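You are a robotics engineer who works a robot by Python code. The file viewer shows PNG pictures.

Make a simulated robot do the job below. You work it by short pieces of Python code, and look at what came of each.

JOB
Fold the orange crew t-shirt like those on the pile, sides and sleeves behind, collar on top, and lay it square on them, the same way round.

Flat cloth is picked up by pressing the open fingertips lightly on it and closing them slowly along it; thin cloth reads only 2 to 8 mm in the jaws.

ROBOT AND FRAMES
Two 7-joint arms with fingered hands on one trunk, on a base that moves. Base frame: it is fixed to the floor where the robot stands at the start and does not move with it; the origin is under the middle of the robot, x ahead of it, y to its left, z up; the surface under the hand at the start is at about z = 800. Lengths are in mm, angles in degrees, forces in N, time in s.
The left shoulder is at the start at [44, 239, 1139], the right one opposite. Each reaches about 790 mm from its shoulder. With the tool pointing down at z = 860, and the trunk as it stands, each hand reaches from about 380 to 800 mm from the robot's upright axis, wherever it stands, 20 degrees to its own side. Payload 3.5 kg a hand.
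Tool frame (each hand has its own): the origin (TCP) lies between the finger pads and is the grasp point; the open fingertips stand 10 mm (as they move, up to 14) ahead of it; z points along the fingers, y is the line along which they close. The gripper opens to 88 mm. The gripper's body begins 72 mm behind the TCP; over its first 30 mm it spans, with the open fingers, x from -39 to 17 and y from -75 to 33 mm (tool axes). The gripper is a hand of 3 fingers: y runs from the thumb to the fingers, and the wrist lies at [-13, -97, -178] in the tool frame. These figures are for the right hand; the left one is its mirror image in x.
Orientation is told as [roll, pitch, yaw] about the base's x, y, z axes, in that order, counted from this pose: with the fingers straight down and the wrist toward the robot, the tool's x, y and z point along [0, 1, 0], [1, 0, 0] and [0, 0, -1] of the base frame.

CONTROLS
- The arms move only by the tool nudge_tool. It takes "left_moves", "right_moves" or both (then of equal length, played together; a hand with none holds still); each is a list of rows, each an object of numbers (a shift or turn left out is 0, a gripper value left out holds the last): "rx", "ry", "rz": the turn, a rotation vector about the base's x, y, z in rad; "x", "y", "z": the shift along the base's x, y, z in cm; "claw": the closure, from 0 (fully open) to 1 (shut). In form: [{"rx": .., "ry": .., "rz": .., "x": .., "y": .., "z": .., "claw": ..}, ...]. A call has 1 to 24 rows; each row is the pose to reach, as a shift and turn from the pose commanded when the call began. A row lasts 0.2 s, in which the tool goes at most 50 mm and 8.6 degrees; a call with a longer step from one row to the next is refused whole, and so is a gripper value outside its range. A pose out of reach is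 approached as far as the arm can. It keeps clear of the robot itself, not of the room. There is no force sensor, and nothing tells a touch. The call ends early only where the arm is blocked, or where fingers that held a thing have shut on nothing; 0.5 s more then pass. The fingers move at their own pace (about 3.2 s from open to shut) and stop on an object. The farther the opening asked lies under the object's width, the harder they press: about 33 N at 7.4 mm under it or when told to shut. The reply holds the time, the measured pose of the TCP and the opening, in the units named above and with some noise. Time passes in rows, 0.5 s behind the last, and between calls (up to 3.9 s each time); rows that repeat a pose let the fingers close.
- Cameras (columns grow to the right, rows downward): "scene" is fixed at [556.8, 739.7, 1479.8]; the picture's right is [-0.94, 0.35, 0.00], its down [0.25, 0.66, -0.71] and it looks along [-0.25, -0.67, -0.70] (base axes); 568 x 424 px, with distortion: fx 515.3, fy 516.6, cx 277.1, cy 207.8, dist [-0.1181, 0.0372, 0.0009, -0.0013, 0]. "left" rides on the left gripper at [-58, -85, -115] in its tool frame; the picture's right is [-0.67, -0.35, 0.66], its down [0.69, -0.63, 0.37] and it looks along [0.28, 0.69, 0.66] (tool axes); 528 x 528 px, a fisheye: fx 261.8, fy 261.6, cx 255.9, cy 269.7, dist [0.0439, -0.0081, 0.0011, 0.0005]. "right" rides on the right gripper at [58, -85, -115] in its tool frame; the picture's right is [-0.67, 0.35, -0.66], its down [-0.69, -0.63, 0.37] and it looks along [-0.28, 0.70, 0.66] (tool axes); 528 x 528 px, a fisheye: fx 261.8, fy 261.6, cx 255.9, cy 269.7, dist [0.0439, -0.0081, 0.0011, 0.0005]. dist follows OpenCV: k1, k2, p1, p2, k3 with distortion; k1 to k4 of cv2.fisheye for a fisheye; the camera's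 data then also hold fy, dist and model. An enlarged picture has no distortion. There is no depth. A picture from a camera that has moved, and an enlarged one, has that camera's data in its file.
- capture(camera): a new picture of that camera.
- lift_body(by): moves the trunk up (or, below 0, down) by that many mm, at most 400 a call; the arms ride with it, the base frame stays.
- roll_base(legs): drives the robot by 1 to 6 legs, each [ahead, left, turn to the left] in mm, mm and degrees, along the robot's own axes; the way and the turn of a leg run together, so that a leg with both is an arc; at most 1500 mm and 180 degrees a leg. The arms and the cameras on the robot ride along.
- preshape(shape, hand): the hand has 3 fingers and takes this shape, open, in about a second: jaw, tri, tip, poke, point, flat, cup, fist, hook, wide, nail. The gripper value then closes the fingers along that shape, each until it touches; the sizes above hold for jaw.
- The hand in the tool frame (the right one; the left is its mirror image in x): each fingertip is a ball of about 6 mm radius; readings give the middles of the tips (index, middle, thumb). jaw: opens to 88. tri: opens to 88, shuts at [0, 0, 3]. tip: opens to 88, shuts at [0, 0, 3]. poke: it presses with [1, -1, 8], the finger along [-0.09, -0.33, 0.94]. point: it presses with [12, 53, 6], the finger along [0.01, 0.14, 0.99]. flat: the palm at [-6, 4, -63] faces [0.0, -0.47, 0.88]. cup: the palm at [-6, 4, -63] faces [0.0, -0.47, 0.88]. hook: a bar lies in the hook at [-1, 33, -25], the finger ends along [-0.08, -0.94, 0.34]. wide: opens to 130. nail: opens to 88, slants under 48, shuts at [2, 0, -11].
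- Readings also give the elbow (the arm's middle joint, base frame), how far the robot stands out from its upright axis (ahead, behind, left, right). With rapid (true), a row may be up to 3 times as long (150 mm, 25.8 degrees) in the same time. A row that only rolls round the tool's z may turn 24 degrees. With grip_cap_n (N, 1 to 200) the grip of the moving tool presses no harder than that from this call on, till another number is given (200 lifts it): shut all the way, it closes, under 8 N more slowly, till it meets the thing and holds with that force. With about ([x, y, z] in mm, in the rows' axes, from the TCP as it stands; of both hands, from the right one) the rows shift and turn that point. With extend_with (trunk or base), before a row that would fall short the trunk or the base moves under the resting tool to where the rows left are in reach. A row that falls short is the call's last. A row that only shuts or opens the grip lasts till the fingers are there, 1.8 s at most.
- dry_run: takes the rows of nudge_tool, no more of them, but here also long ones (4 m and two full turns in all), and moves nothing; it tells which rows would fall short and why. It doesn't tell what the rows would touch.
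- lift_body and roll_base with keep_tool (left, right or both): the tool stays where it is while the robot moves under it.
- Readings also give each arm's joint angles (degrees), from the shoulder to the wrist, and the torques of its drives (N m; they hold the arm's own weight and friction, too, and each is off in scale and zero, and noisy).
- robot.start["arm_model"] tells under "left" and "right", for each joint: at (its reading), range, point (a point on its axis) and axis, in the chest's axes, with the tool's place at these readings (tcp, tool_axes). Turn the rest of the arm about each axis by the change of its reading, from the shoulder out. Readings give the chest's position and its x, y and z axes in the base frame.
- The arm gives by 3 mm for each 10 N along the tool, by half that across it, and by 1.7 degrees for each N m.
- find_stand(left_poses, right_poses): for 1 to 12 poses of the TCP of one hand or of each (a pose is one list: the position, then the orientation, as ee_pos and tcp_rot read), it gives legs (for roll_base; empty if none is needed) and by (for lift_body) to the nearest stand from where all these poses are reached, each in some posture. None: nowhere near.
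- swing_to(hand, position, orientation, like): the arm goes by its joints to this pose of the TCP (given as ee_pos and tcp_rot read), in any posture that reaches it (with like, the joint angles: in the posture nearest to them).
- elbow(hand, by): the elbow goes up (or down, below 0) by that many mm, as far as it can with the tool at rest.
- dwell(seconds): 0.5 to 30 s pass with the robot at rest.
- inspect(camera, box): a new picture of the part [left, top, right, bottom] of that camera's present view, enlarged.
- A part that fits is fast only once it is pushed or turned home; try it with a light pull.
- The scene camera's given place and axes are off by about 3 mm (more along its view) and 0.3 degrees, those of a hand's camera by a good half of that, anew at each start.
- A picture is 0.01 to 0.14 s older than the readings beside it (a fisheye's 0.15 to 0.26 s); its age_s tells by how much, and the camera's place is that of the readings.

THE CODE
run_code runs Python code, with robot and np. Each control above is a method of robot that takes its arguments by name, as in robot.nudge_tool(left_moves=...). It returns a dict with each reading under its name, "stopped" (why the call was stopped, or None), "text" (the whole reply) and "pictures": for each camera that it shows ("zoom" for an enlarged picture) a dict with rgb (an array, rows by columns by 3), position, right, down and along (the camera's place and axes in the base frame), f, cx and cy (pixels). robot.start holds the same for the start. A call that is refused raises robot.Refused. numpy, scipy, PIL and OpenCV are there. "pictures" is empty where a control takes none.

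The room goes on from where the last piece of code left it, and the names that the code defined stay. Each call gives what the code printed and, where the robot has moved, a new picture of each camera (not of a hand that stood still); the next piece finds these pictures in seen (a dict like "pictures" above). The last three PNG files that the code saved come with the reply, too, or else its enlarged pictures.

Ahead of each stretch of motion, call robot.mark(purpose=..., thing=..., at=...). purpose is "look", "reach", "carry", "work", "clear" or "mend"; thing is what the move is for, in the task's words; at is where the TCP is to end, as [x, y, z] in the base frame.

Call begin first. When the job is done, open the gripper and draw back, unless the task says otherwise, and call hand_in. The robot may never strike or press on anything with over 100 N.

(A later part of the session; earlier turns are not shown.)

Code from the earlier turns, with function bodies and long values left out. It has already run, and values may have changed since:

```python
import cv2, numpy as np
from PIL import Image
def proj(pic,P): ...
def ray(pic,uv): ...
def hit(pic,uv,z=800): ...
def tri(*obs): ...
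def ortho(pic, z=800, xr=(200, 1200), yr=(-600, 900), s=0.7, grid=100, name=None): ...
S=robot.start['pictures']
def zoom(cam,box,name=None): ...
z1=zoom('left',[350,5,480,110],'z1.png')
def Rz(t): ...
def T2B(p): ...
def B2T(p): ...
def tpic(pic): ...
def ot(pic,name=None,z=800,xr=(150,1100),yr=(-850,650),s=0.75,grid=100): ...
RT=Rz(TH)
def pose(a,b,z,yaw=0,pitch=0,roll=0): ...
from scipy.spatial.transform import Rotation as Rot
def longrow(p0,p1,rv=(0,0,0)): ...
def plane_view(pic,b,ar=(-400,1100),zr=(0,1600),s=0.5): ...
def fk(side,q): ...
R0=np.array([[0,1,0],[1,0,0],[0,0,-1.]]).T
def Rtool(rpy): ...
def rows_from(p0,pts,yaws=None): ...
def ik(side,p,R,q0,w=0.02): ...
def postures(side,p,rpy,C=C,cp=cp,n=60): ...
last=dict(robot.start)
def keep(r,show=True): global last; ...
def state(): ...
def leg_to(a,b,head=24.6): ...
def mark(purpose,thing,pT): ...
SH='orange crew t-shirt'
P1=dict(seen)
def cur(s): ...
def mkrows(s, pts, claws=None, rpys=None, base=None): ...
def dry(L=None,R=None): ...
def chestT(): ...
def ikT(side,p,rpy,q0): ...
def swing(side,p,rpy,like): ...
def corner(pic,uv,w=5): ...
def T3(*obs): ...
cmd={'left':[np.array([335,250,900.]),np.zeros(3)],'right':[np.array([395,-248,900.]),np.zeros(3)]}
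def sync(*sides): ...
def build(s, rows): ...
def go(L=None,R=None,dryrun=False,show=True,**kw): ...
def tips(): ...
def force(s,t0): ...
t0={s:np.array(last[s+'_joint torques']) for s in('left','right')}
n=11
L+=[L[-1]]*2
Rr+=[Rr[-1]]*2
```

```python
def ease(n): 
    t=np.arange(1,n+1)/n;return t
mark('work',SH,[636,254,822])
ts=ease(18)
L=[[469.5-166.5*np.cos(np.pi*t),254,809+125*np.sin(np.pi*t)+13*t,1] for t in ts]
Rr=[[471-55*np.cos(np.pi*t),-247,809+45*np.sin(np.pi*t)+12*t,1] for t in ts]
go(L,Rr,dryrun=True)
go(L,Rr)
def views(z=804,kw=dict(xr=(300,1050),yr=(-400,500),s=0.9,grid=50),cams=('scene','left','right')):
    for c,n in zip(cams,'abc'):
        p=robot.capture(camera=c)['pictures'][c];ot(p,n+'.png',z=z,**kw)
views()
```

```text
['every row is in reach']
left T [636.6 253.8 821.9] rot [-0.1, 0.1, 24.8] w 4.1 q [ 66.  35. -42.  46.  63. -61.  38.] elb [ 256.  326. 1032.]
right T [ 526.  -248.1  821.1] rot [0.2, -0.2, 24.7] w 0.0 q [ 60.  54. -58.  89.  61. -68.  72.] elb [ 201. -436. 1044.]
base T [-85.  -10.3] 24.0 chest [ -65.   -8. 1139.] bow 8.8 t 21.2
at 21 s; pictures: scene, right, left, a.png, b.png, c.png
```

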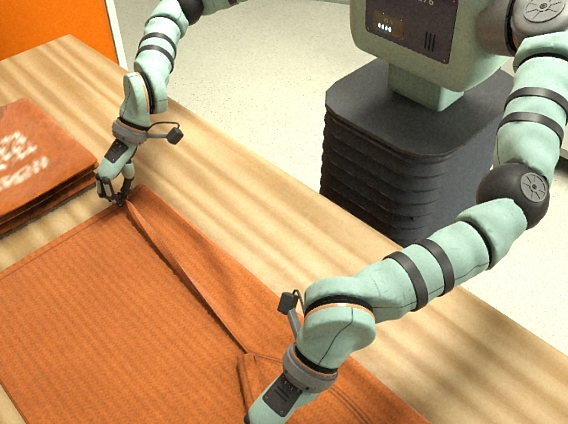

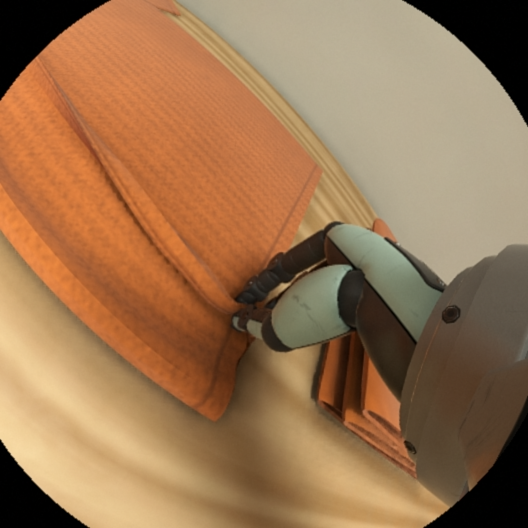

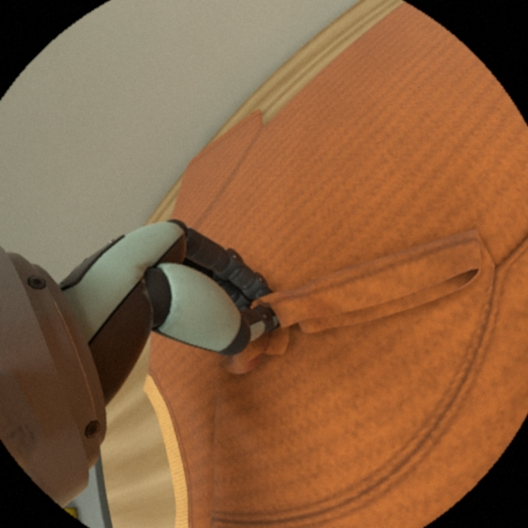

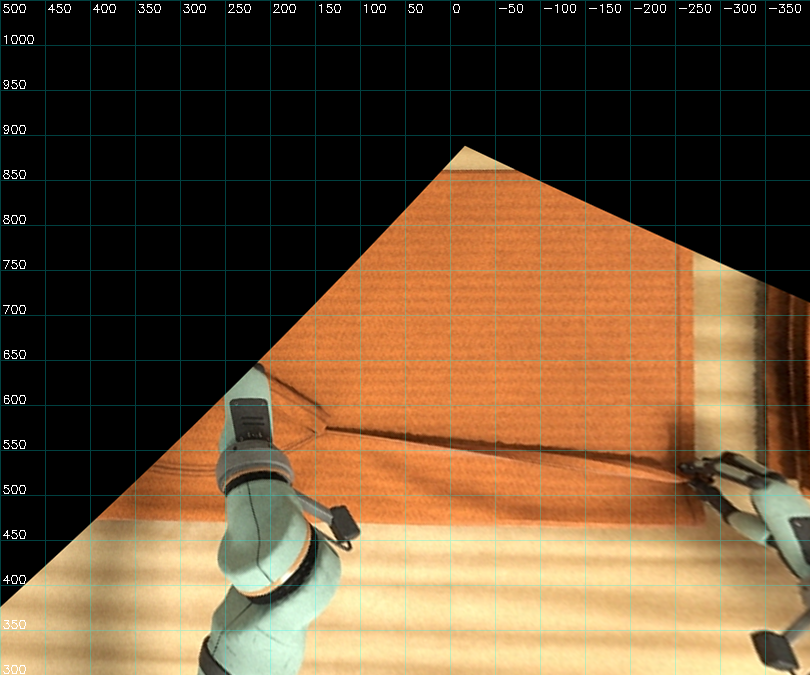

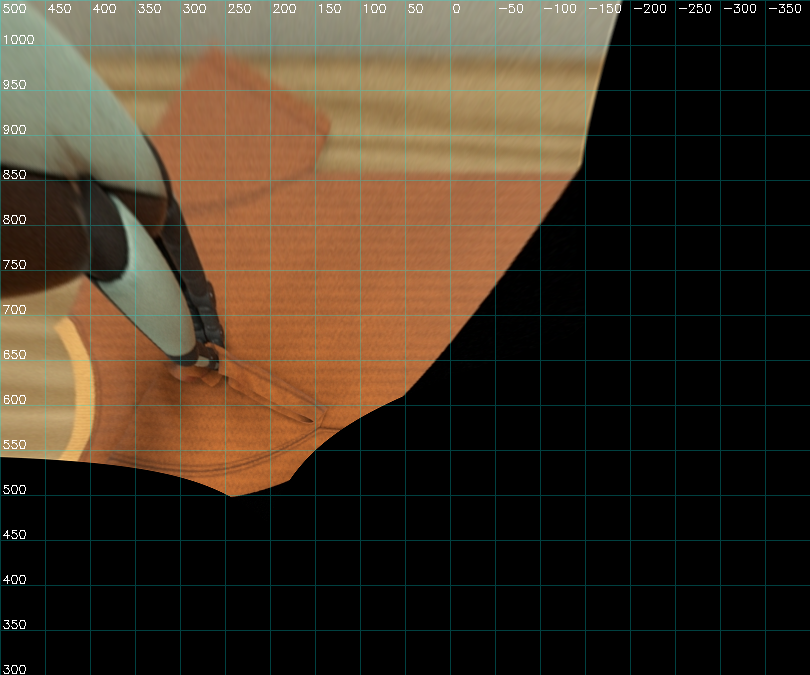

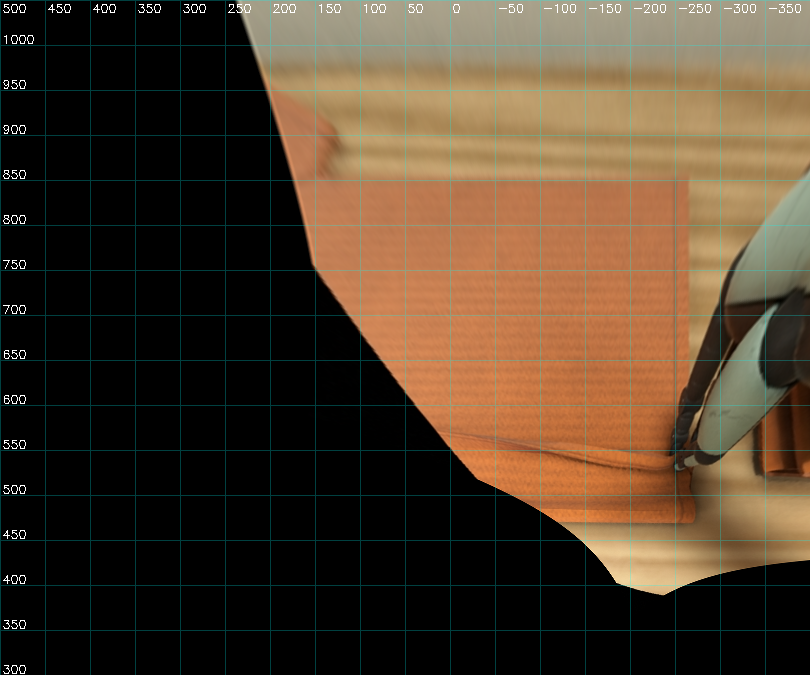

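```python
zoom('left',[200,200,500,420],'a.png');zoom('right',[150,220,330,430],'b.png');zoom('scene',[80,160,260,340],'c.png');tips()
```

```text
left tips [[-5.1, 10.0, 2.8], [8.8, 6.6, 1.1], [-1.3, -1.1, 0.0]] tq [15.32, 7.48, 5.05, 2.84, -0.16, 0.4, -0.02]
right tips [[4.7, 7.7, 3.2], [-10.9, 3.6, 1.4], [0.9, -1.5, 1.5]] tq [11.09, 5.21, 6.82, 1.19, -0.36, 0.05, 0.01]
at 21 s; pictures: a.png, b.png, c.png
```

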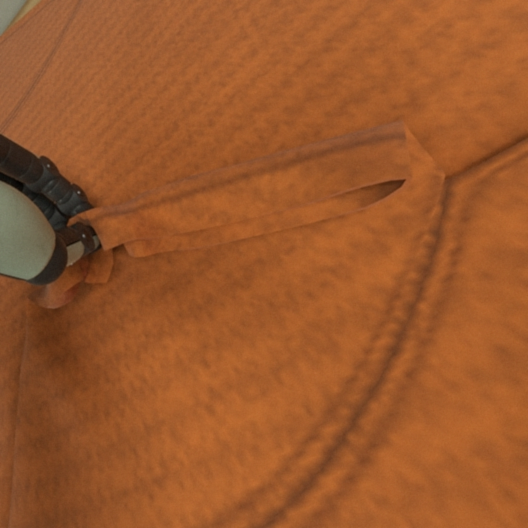

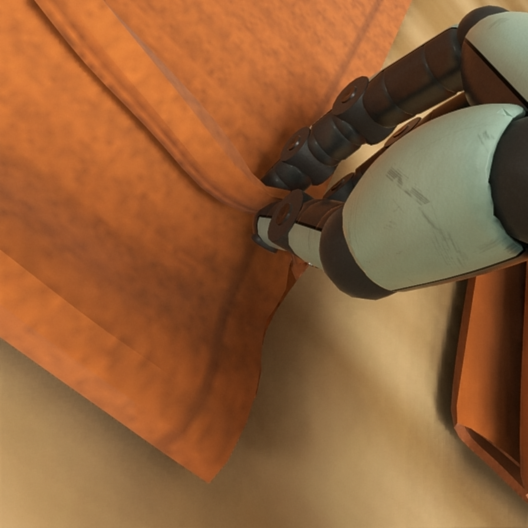

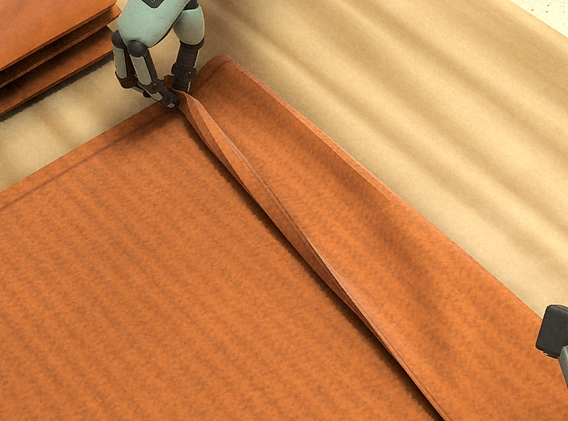

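```python
mark('clear',SH,[652,254,820])
n=8
L=[[638+15*(i+1)/n,254,820,1-.5*(i+1)/n] for i in range(n)]
Rr=[[531+24*(i+1)/n,-247,819,1-.5*(i+1)/n] for i in range(n)]
L=[[638,254,820,1]]+L;Rr=[[531,-247,819,1]]+Rr
go(L,Rr)
zoom('left',[170,170,500,440],'a.png');zoom('right',[150,220,330,430],'b.png');zoom('scene',[80,160,260,340],'c.png');tips()
```

```text
left T [653.  253.5 820.2] rot [-0.1, 0.0, 24.8] w 42.5 q [ 71.  31. -41.  35.  64. -57.  31.] elb [ 269.  299. 1043.]
right T [ 555.4 -247.8  818.8] rot [0.2, -0.2, 24.7] w 42.2 q [ 62.  50. -58.  80.  62. -65.  66.] elb [ 216. -417. 1042.]
base T [-85.  -10.3] 24.0 chest [ -64.   -8. 1139.] bow 8.9 t 24.1
left tips [[-5.1, 27.4, 3.1], [9.5, 27.7, 3.1], [-0.2, -28.6, 1.9]] tq [16.09, 7.28, 4.55, 3.33, -0.04, 0.39, 0.01]
right tips [[5.0, 27.8, 2.9], [-8.7, 28.5, 3.2], [-1.1, -28.1, 2.9]] tq [11.84, 5.74, 6.67, 1.88, -0.33, 0.09, 0.07]
at 24 s; pictures: scene, right, left, a.png, b.png, c.png
```

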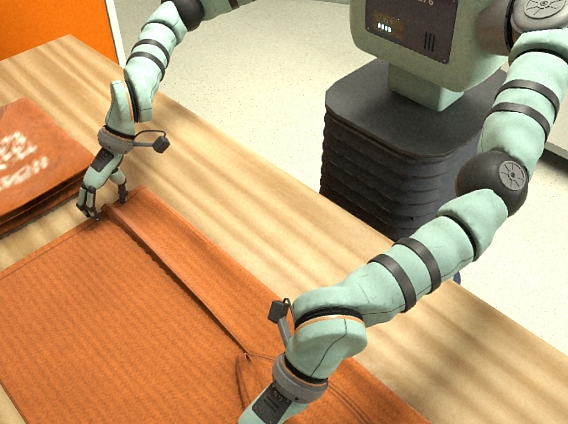

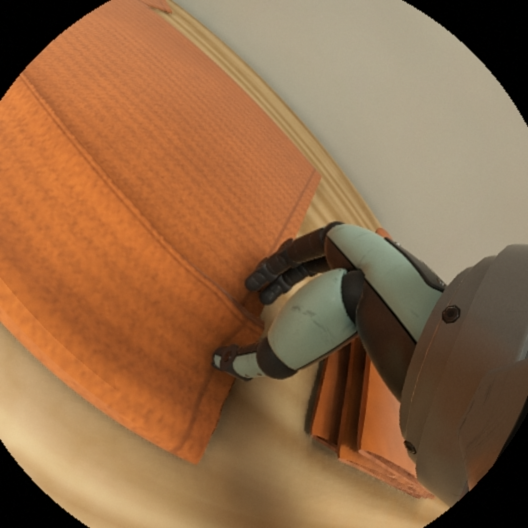

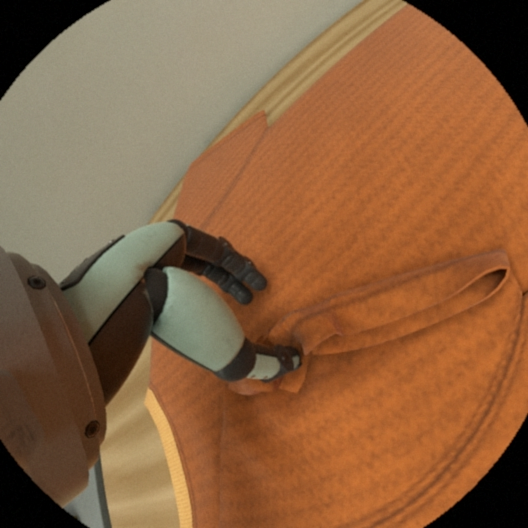

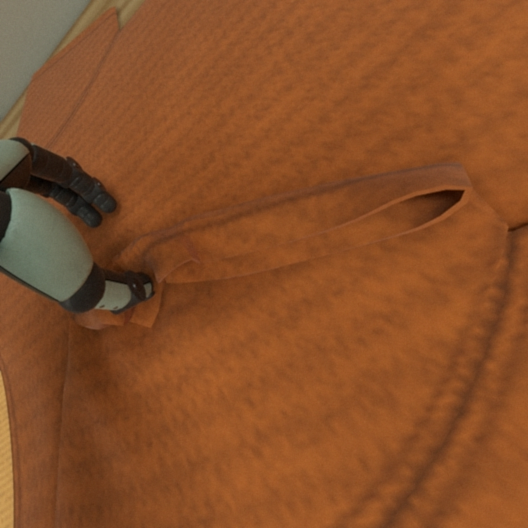

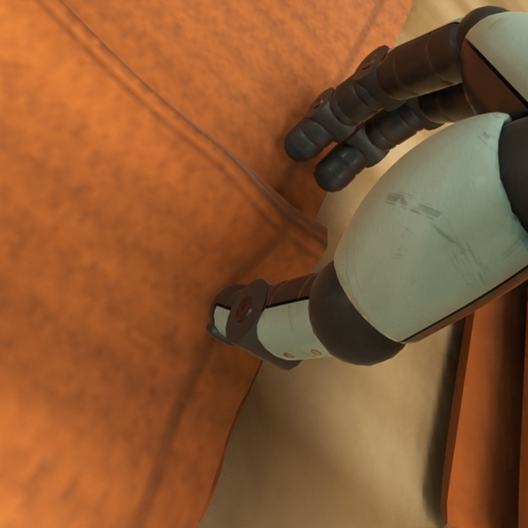

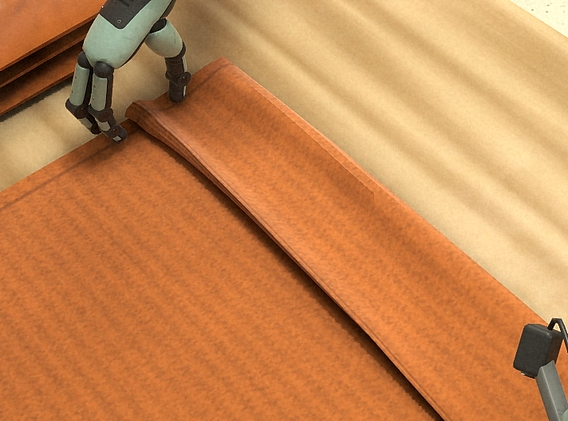

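```python
mark('work',SH,[738,254,820])
keep(robot.roll_base(legs=[[85,0,0]]));sync()
zoom('left',[170,170,528,528],'a.png');zoom('right',[100,220,330,480],'b.png');zoom('scene',[60,160,260,360],'c.png');tips()
```

```text
left T [738.5 252.7 820.4] rot [-0.1, 0.1, 24.8] w 42.5 q [ 71.  31. -41.  35.  64. -57.  31.] elb [ 354.  299. 1043.]
right T [ 640.8 -248.3  819.3] rot [-0.1, 0.0, 24.7] w 42.2 q [ 62.  50. -58.  80.  62. -66.  67.] elb [ 303. -417. 1043.]
base T [-1.1 -9.5] 24.1 chest [  22.   -9. 1139.] bow 8.9 t 25.9
left tips [[-5.1, 27.4, 3.1], [9.5, 27.7, 3.1], [-0.2, -28.6, 1.9]] tq [16.05, 7.63, 4.23, 3.6, -0.09, 0.45, -0.07]
right tips [[5.0, 27.8, 2.9], [-8.7, 28.5, 3.2], [-1.1, -28.1, 2.9]] tq [11.88, 5.78, 6.82, 2.33, -0.35, 0.1, 0.01]
at 26 s; pictures: scene, right, left, a.png, b.png, c.png
```

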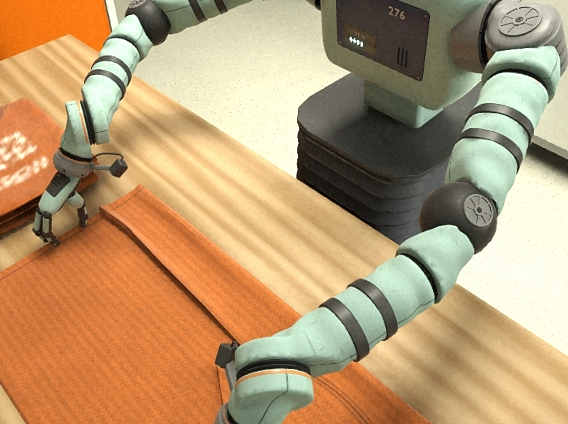

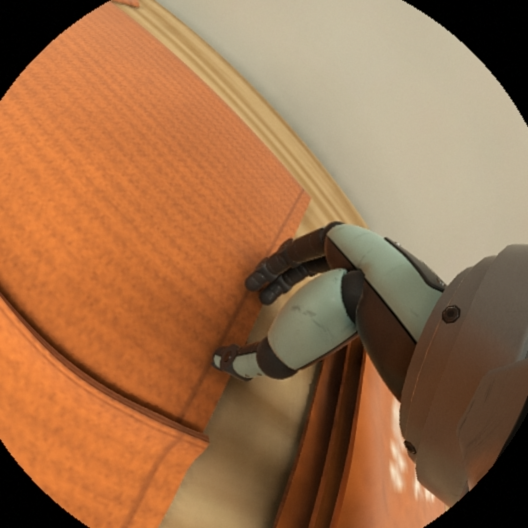

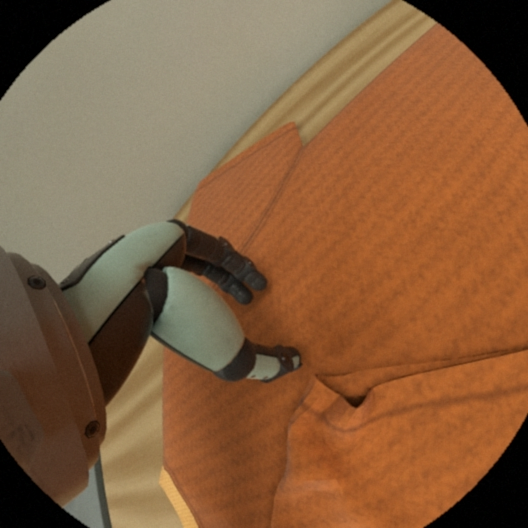

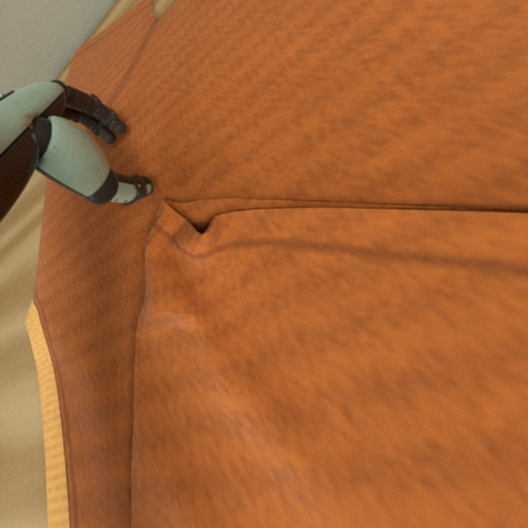

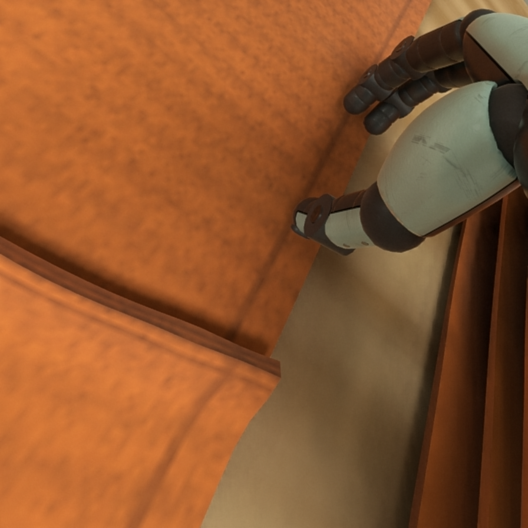

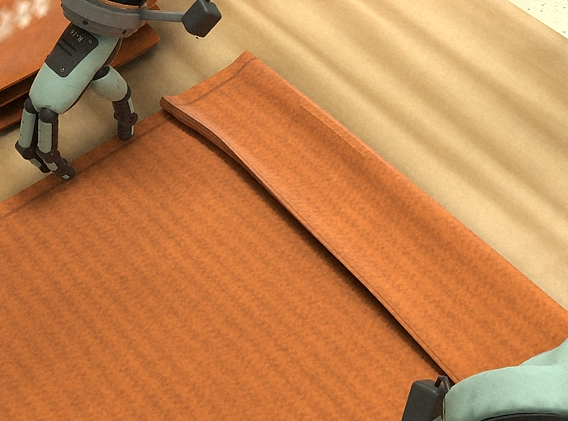

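```python
P3=dict(seen)
# vertical corner between wall and orange partition, seen from several places
def az(pic,uv):
    o,d=ray(tpic(pic),uv);return o[:2],d[:2]/np.linalg.norm(d[:2])
obs=[az(z1,(58,100)),az(S['right'],(470,220))]
for o,d in obs:print(o,d)
A=np.array([obs[0][1],-obs[1][1]]).T;t=np.linalg.solve(A,obs[1][0]-obs[0][0]);print(obs[0][0]+t[0]*obs[0][1])
print('desk corner',tri((tpic(P1['right']),(142,67)),(tpic(P1['left']),(206,221))))
print('table corner',tri((tpic(P1['right']),(150,71)),(tpic(P1['left']),(210,214))))
a=ot(P3['left'],z=802,xr=(600,1050),yr=(50,450),s=1.5,grid=50);b=ot(P3['right'],z=802,xr=(600,1050),yr=(-400,0),s=1.5,grid=50)
Image.fromarray(np.hstack([a,b])).save('a.png')
ot(P3['scene'],'b.png',z=802,xr=(400,900),yr=(-400,500),s=1.2,grid=50)
p=zoom('left',[150,100,330,280],'c.png')
```

```text
[385.8025265  259.88609148] [ 0.42530623 -0.90504951]
[375.49865946 -13.6519869 ] [ 0.51975187 -0.85431727]
[  985.59374435 -1016.46659712]
desk corner (array([1024.47084378,  655.21386925,  763.79477429]), [2.5, 2.5])
table corner (array([1040.19839737,  627.83868183,  762.83701278]), [3.6, 3.6])
at 26 s; pictures: a.png, b.png, c.png
```

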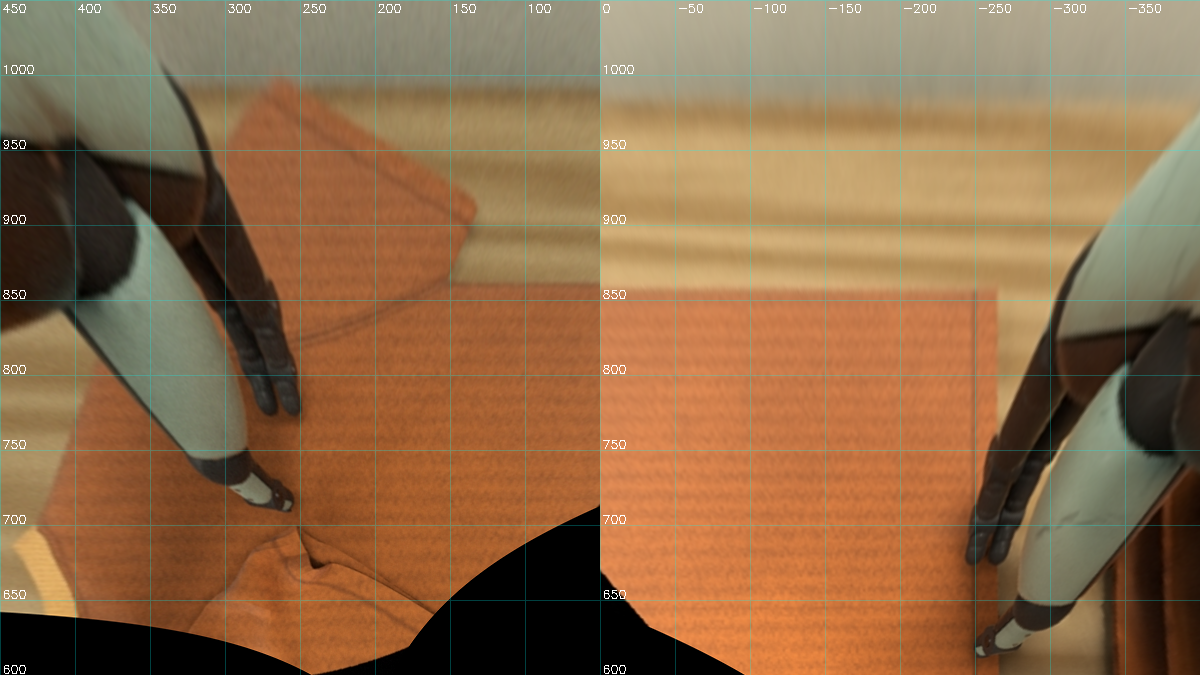

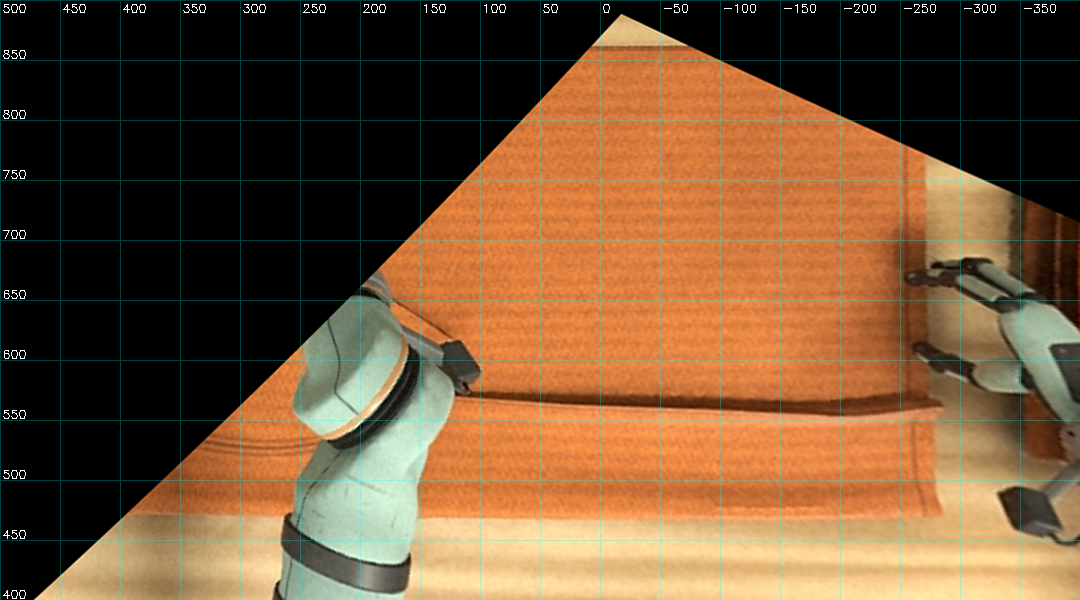

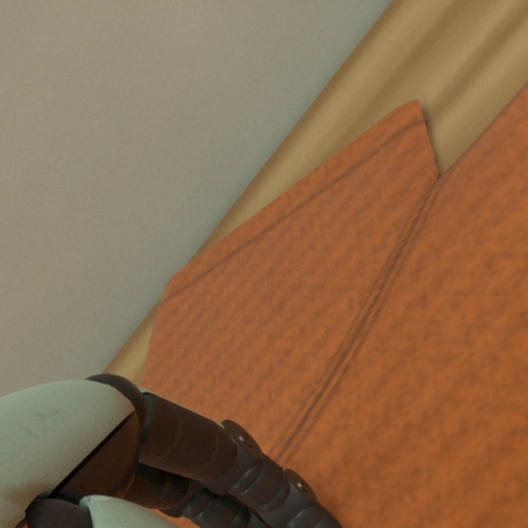

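```python
mark('reach',SH,[925,235,808])
go([[739,251,835,.45],[741,248,858,.45],[743,245,875,.45]],[[648,-248,835,.45],[668,-248,860,.45],[690,-248,880,.45]],show=False)
r=keep(robot.lift_body(by=-130,keep_tool='both'));sync();print(last['trunk travel left (down, up)'],last['stands out'])
zoom('scene',[250,0,568,300],'a.png');
```

```text
left T [742.9 245.  875.9] rot [-0.1, 0.0, 24.8] w 47.4 q [ 86.  52. -32.  73.  81. -98.  59.] elb [401. 373. 950.]
right T [ 689.8 -247.9  881.2] rot [-0.2, -0.1, 24.7] w 48.1 q [ 90.  63. -48.  90.  90. -94.  72.] elb [ 372. -435.  988.]
base T [-1.3 -9.4] 24.1 chest [ 81. -10. 993.] bow 20.6 t 30.6
[-87.0, 368.0] [800.0, 240.0, 460.0, 500.0]
at 31 s; pictures: scene, right, left, a.png
```

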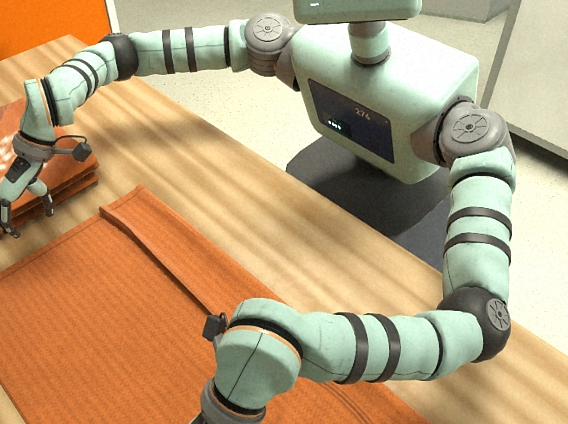

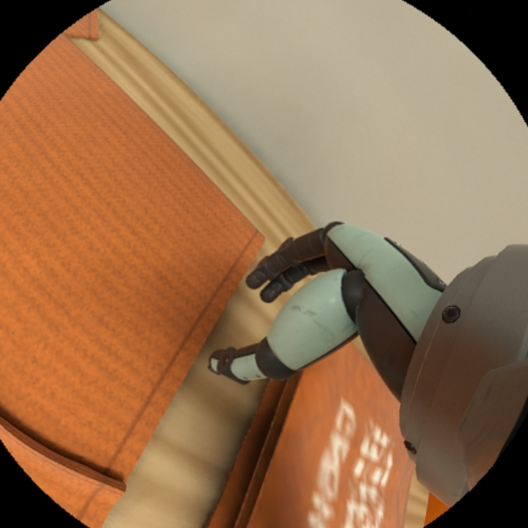

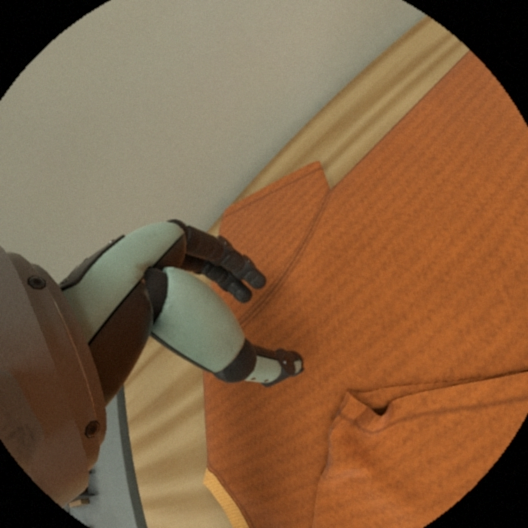

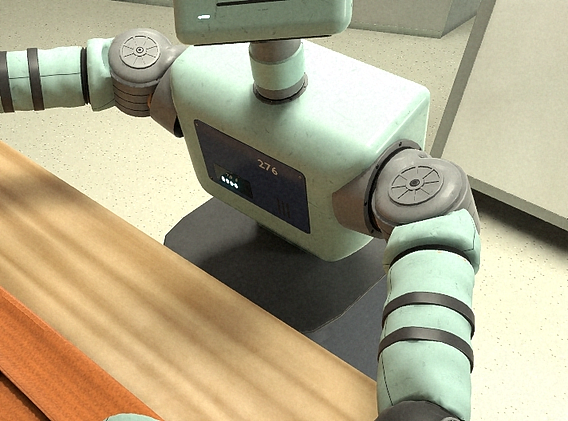

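```python
pz=zoom('scene',[250,0,568,300])
def sym(pic,u1,u2,b0):
    for z in range(650,1100,2):
        p,q=hit(tpic(pic),u1,z),hit(tpic(pic),u2,z)
        if (p[1]+q[1])/2>=b0: return np.round(p),np.round(q)
print('chest bottom front',sym(pz,(212,200),(312,250),-10))
print('screen bottom',sym(pz,(208,186),(308,236),-10))
print('screen top',sym(pz,(194,121),(307,171),-10))
print('pedestal corners',[np.round(hit(tpic(pz),u,735)) for u in[(165,240),(312,331),(205,205),(355,303)]])
for aL in(925,):
    r=robot.find_stand(left_poses=[pose(aL,235,808),pose(610,235,822)],right_poses=[pose(838,-247,808),pose(700,-247,822)]);print(r['text'])
for da in(0,40,70,100):
    print(da);go([[925-da,235,850,.45],[925-da,235,808,.45]],[[838-da,-247,850,.45],[838-da,-247,808,.45]],dryrun=True)
```

```text
chest bottom front (array([139., -99., 834.]), array([127.,  80., 834.]))
screen bottom (array([155., -96., 870.]), array([145.,  79., 870.]))
screen top (array([194., -96., 996.]), array([183.,  80., 996.]))
pedestal corners [array([ 174., -165.,  735.]), array([170., 130., 735.]), array([  55., -181.,  735.]), array([ 77., 143., 735.])]
legs: None
by: None
0
['left hand would fall short: row 1, 2 (row 1: the arm is stretched; short by 98.0 mm and 0.0 degrees; no clear posture reaches the last pose from here; it does with the base 200.0 mm ahead and 0.0 to the left; with extend_with the robot looks for a place from which the rows are in reach)', 'right hand would fall short: row 1, 2 (row 1: the arm is stretched; short by 14.0 mm and 0.0 degrees; the last pose is in reach with the trunk moved by -50.0 mm; with extend_with the robot looks for a place from which the rows are in reach)']
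40
['left hand would fall short: row 1, 2 (row 1: the arm is stretched; short by 58.0 mm and 0.0 degrees; no clear posture reaches the last pose from here; it does with the base 100.0 mm ahead and 0.0 to the left; with extend_with the robot looks for a place from which the rows are in reach)']
70
['left hand would fall short: row 1, 2 (row 1: the arm is stretched; short by 27.0 mm and 0.0 degrees; the last pose is in reach with the trunk moved by -50.0 mm; with extend_with the robot looks for a place from which the rows are in reach)']
100
['every row is in reach']
at 31 s; pictures: scene, 088_zoom.png
```

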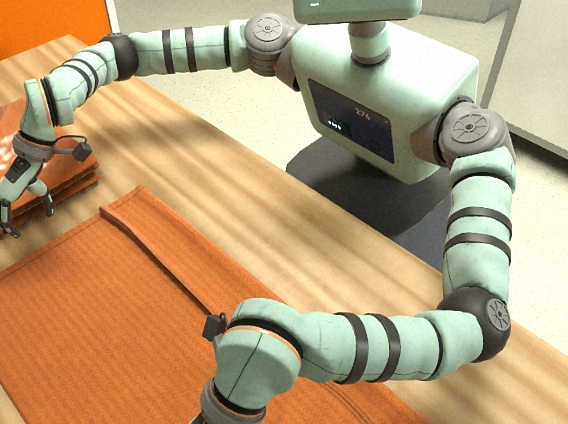

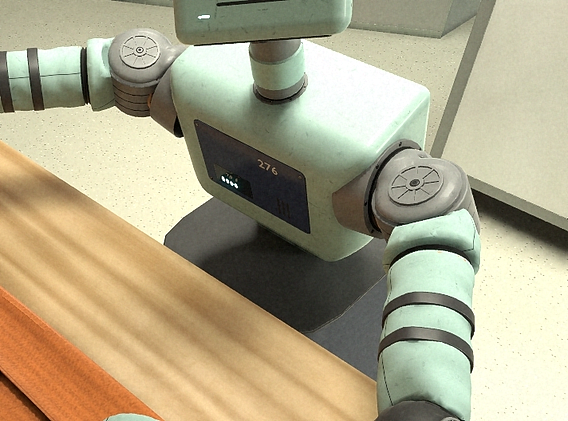

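```python
def fs(L=None,R=None):
    kw={}
    if L:kw['left_poses']=L
    if R:kw['right_poses']=R
    r=robot.find_stand(**kw);print(r['legs'],r['by'])
for a in (800,840,870,900,930):
    print(a,end=' low ');fs([pose(a,235,810)],[pose(a-60,-247,810)])
for a in (550,600,650,700,750,800):
    print(a,end=' high ');fs([pose(a,235,1350)],[pose(a,-247,1350)])
```

```text
800 low [[75.0, 0.0, 0.0]] 0.0
840 low [[75.0, 0.0, 0.0]] 0.0
870 low [[75.0, 0.0, 0.0]] 0.0
900 low None None
930 low None None
550 high [] 300.0
600 high [[75.0, 0.0, 0.0]] 200.0
650 high [[75.0, 0.0, 0.0]] 200.0
700 high None None
750 high None None
800 high None None
at 31 s; pictures: scene
```

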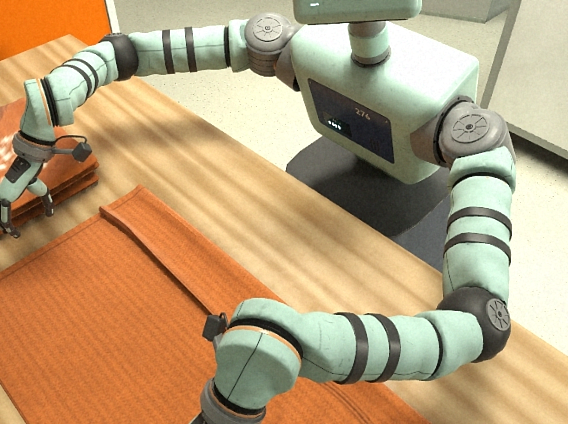

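```python
r=keep(robot.roll_base(legs=[leg_to(70,0,14.6)],keep_tool='both'));sync()
ts=ease(10)
L=[[925,235,850,.45,0,0,0],[925,235,808,.45,0,0,0]]+[[755+150*np.cos(np.pi*t),235,809+115*np.sin(np.pi*t)+13*t,1,0,0,0] for t in ts]
Rr=[[838,-247,850,.45,0,0,0],[838,-247,808,.45,0,0,0]]+[[757+58*np.cos(np.pi*t),-247,809+45*np.sin(np.pi*t)+12*t,1,0,0,0] for t in ts]
go(L,Rr,dryrun=True);
```

```text
left T [744.1 243.  874.3] rot [-0.2, -0.1, 24.7] w 47.4 q [ 63.  79. -22. 105.  92. -99.  76.] elb [440. 441. 965.]
right T [ 691.1 -249.1  879.9] rot [-0.2, 0.0, 24.8] w 48.1 q [ 93.  57. -51.  99.  91. -97.  79.] elb [ 392. -457.  985.]
base T [72.3 -0.6] 14.3 chest [152. -14. 993.] bow 20.6 t 33.0
['every row is in reach']
at 33 s; pictures: scene
```

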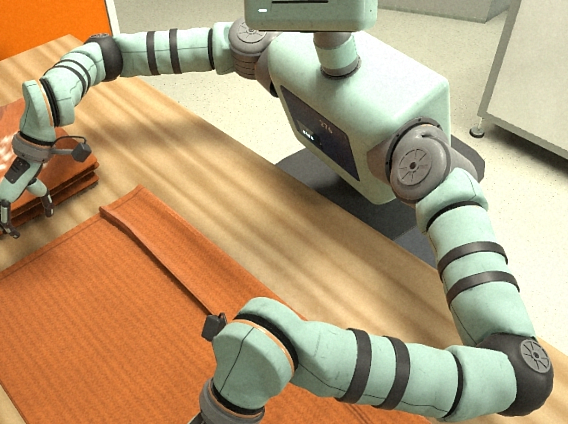

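```python
n=8
def path(p0,p1,n,claw,rpy=(0,0,0),zpow=2):
    out=[]
    for i in range(1,n+1):
        t=i/n;s=1-(1-t)**1.5
        p=np.array(p0)+(np.array(p1)-p0)*s;p[2]=p0[2]+(p1[2]-p0[2])*t**zpow
        out.append(list(p)+[claw]+list(rpy))
    return out
go(path(cmd['left'][0],[918,232,826],n,.45),path(cmd['right'][0],[832,-247,826],n,.45))
P4={c:robot.capture(camera=c)['pictures'][c] for c in('left','right')}
a=ot(P4['left'],z=802,xr=(800,1020),yr=(100,350),s=2.4,grid=50);b=ot(P4['right'],z=802,xr=(720,940),yr=(-350,-100),s=2.4,grid=50)
Image.fromarray(np.hstack([a,b])).save('a.png')
zoom('left',[130,150,350,370],'b.png');
```

```text
left T [918.9 231.4 826. ] rot [0.0, 0.0, 24.7] w 47.4 q [ 88.  49. -31.  43.  72. -80.  38.] elb [537. 292. 956.]
right T [ 831.5 -247.2  826.1] rot [-0.2, -0.1, 24.8] w 48.1 q [ 99.  32. -51.  48.  78. -77.  46.] elb [ 456. -343.  969.]
base T [72.2 -0.5] 14.3 chest [153. -14. 993.] bow 20.6 t 35.7
at 36 s; pictures: scene, right, left, a.png, b.png
```

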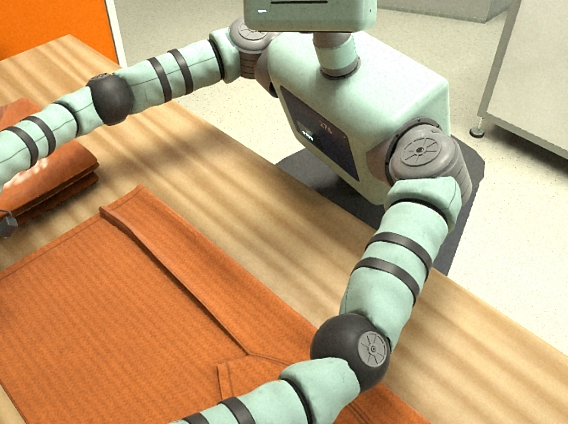

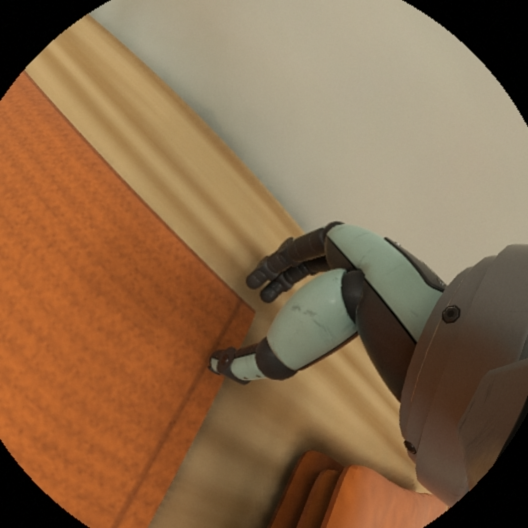

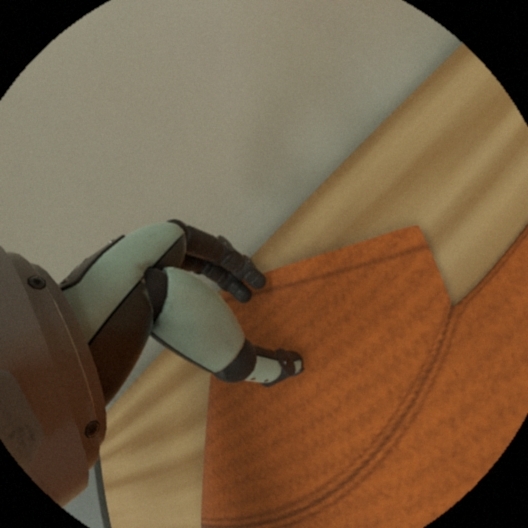

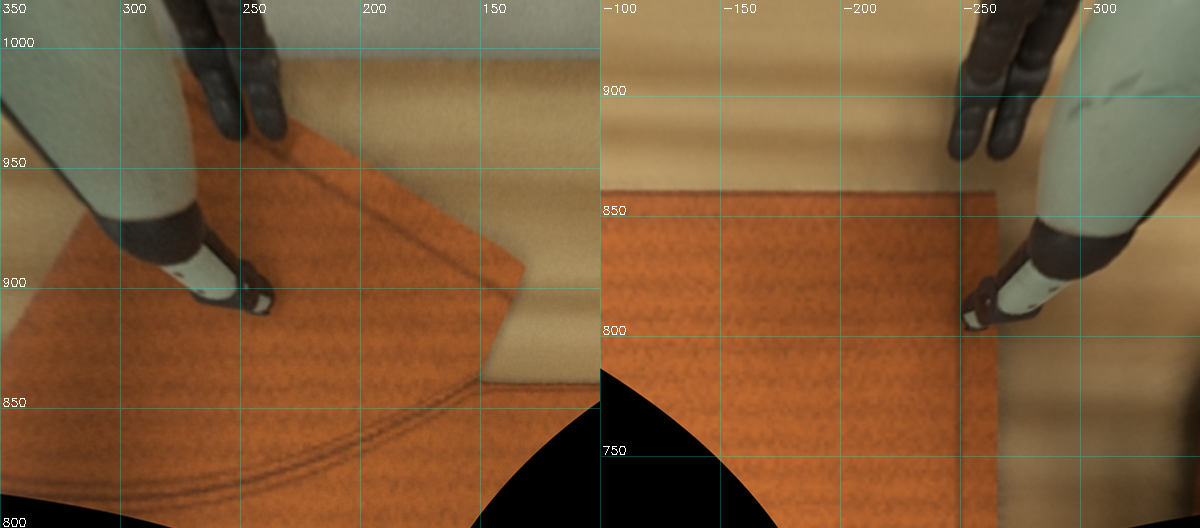

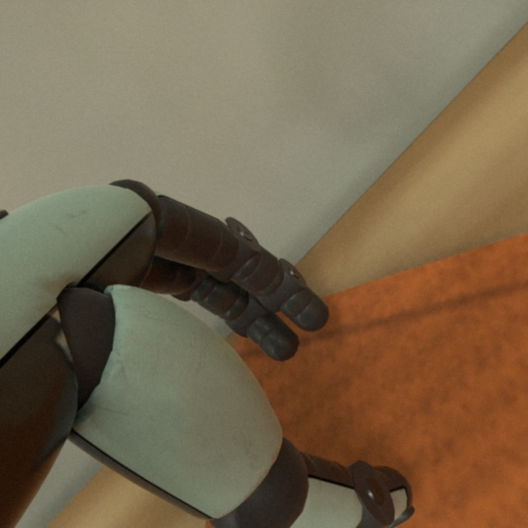

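```python
L=[[925,228,817,.45,0,0,0],[927,227,811,.45,0,0,0],[927,227,809,.45,0,0,0],[927,227,809,.45,0,0,0]]
Rr=[[834,-246,817,.45,0,0,0],[835,-246,811,.45,0,0,0],[835,-246,809,.45,0,0,0],[835,-246,809,.45,0,0,0]]
n=11
L+=[[927-25*(i+1)/n,227,809,.45+.55*(i+1)/n,0,0,0] for i in range(n)];L+=[L[-1]]*2
Rr+=[[835-25*(i+1)/n,-246,809,.45+.55*(i+1)/n,0,0,0] for i in range(n)];Rr+=[Rr[-1]]*2
go(L,Rr);tips()
zoom('left',[200,240,360,400],'a.png');zoom('right',[170,240,330,400],'b.png');
```

```text
left T [901.6 226.5 810.8] rot [-0.1, -0.1, 24.7] w 4.8 q [ 82.  51. -30.  53.  72. -82.  44.] elb [527. 313. 936.]
right T [ 808.4 -245.8  809.8] rot [-0.1, -0.1, 24.8] w 6.7 q [ 94.  37. -52.  59.  77. -79.  53.] elb [ 444. -370.  952.]
base T [72.2 -0.5] 14.3 chest [151. -14. 993.] bow 20.5 t 39.6
left tips [[-4.8, 7.7, 3.8], [7.8, 6.8, 1.3], [-2.5, -4.4, -0.1]] tq [12.69, 7.02, 4.34, 2.16, 0.06, -0.16, -0.06]
right tips [[4.8, 10.1, 3.2], [-8.8, 8.3, 1.0], [1.3, -1.8, -0.3]] tq [13.42, 3.57, 4.54, 1.12, -0.15, 0.01, -0.01]
at 40 s; pictures: scene, right, left, a.png, b.png
```

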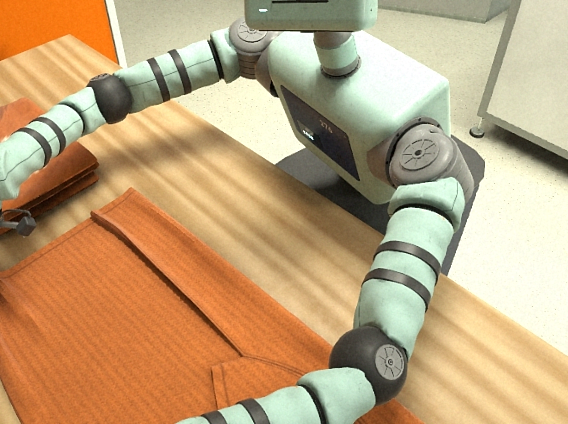

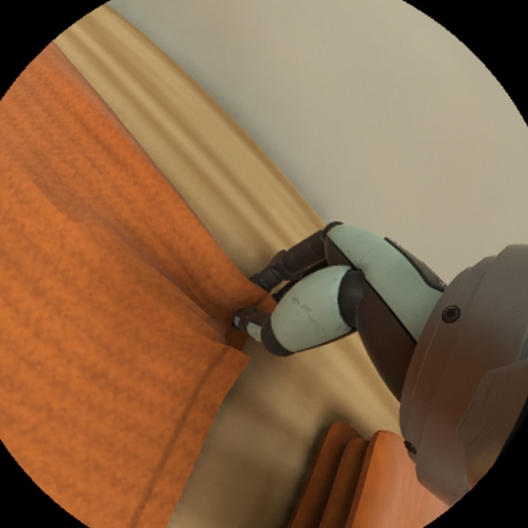

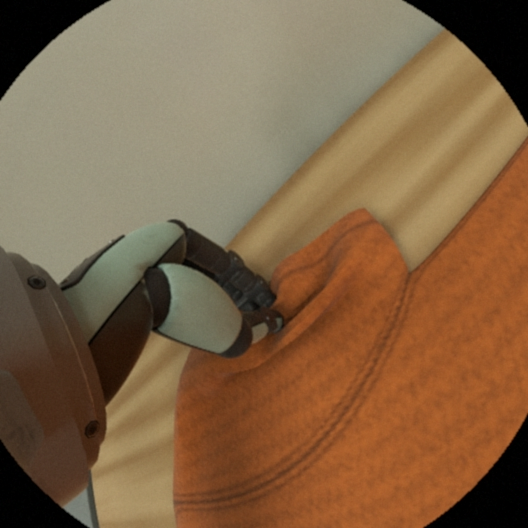

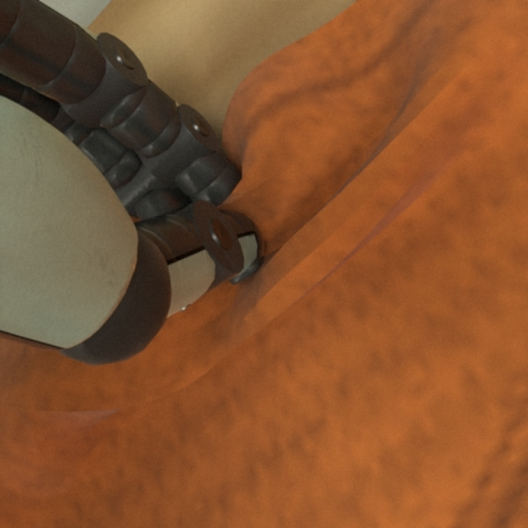

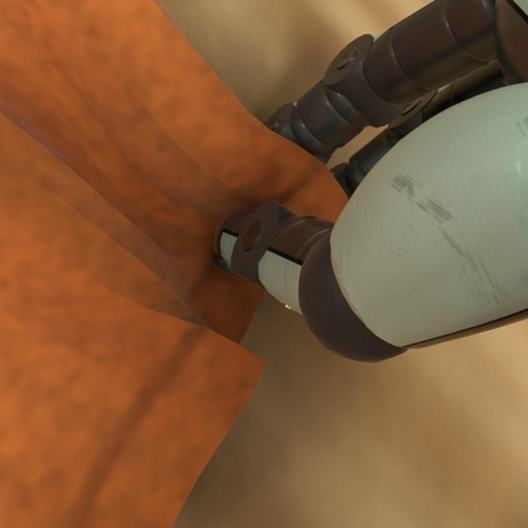

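```python
P5=dict(seen)
a=ot(P5['left'],z=803,xr=(700,1020),yr=(50,400),s=1.7,grid=50);b=ot(P5['right'],z=803,xr=(620,940),yr=(-350,0),s=1.7,grid=50)
Image.fromarray(np.hstack([a,b])).save('a.png')
ot(P5['scene'],'b.png',z=802,xr=(400,900),yr=(-400,500),s=1.2,grid=50);
```

```text
at 40 s; pictures: a.png, b.png
```

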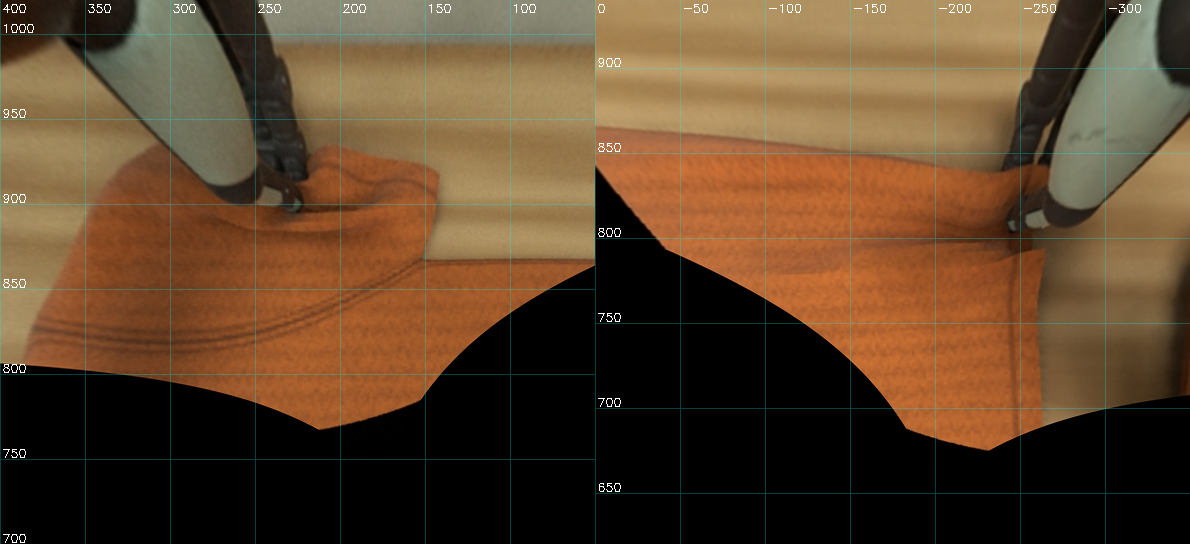

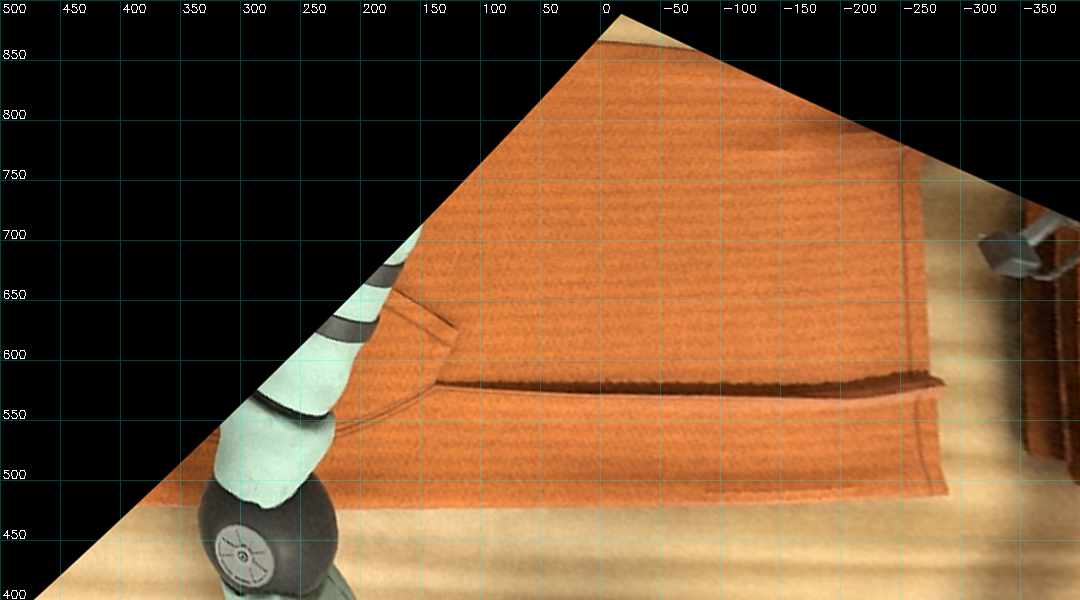

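```python
def predict(s,rows,every=3):
    q=np.array(last[s+'_joint angles']);Ct,ct=chestT()
    for i,r in enumerate(rows):
        q,e=ikT(s,r[:3],r[4:7],q)
        if i%every==every-1 or i==len(rows)-1:print(s,np.round(r[:3]),np.round(q),'elb',np.round(Ct@fk(s,q)[2][3]+ct),round(e,1))
ts=ease(18)
L=[[760+142*np.cos(np.pi*t),227,809+112*np.sin(np.pi*t)+16*t,1,0,0,0] for t in ts]
Rr=[[760+50*np.cos(np.pi*t),-246,809+45*np.sin(np.pi*t)+12*t,1,0,0,0] for t in ts]
predict('left',L);predict('right',Rr);go(L,Rr,dryrun=True);
```

```text
left [883. 227. 868.] [ 84.  55. -29.  59.  77. -92.  50.] elb [527. 324. 954.] 0.0
left [831. 227. 911.] [  81.   63.  -26.   77.   87. -104.   63.] elb [508. 364. 963.] 0.0
left [760. 227. 929.] [  75.   74.  -23.   97.   97. -111.   77.] elb [473. 410. 976.] 0.0
left [689. 227. 917.] [  64.   85.  -19.  115.  103. -107.   87.] elb [427. 451. 993.] 0.0
left [637. 227. 878.] [ 47.  93. -11. 129.  99. -97.  92.] elb [ 385.  476. 1007.] 0.0
left [618. 227. 825.] [ 36.  92.  -9. 134.  87. -91.  95.] elb [370. 484. 990.] 0.0
right [ 803. -246.  834.] [ 96.  37. -51.  60.  79. -82.  55.] elb [ 447. -373.  961.] 0.0
right [ 785. -246.  852.] [ 96.  41. -50.  68.  81. -87.  60.] elb [ 440. -390.  966.] 0.0
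right [ 760. -246.  860.] [ 94.  45. -50.  77.  83. -91.  65.] elb [ 429. -410.  967.] 0.0
right [ 735. -246.  856.] [ 92.  49. -50.  86.  84. -93.  71.] elb [ 417. -429.  963.] 0.0
right [ 717. -246.  842.] [ 89.  51. -51.  91.  83. -93.  74.] elb [ 407. -441.  956.] 0.0
right [ 710. -246.  821.] [ 87.  52. -51.  94.  81. -91.  75.] elb [ 401. -446.  945.] 0.1
['every row is in reach']
at 40 s; pictures: scene
```

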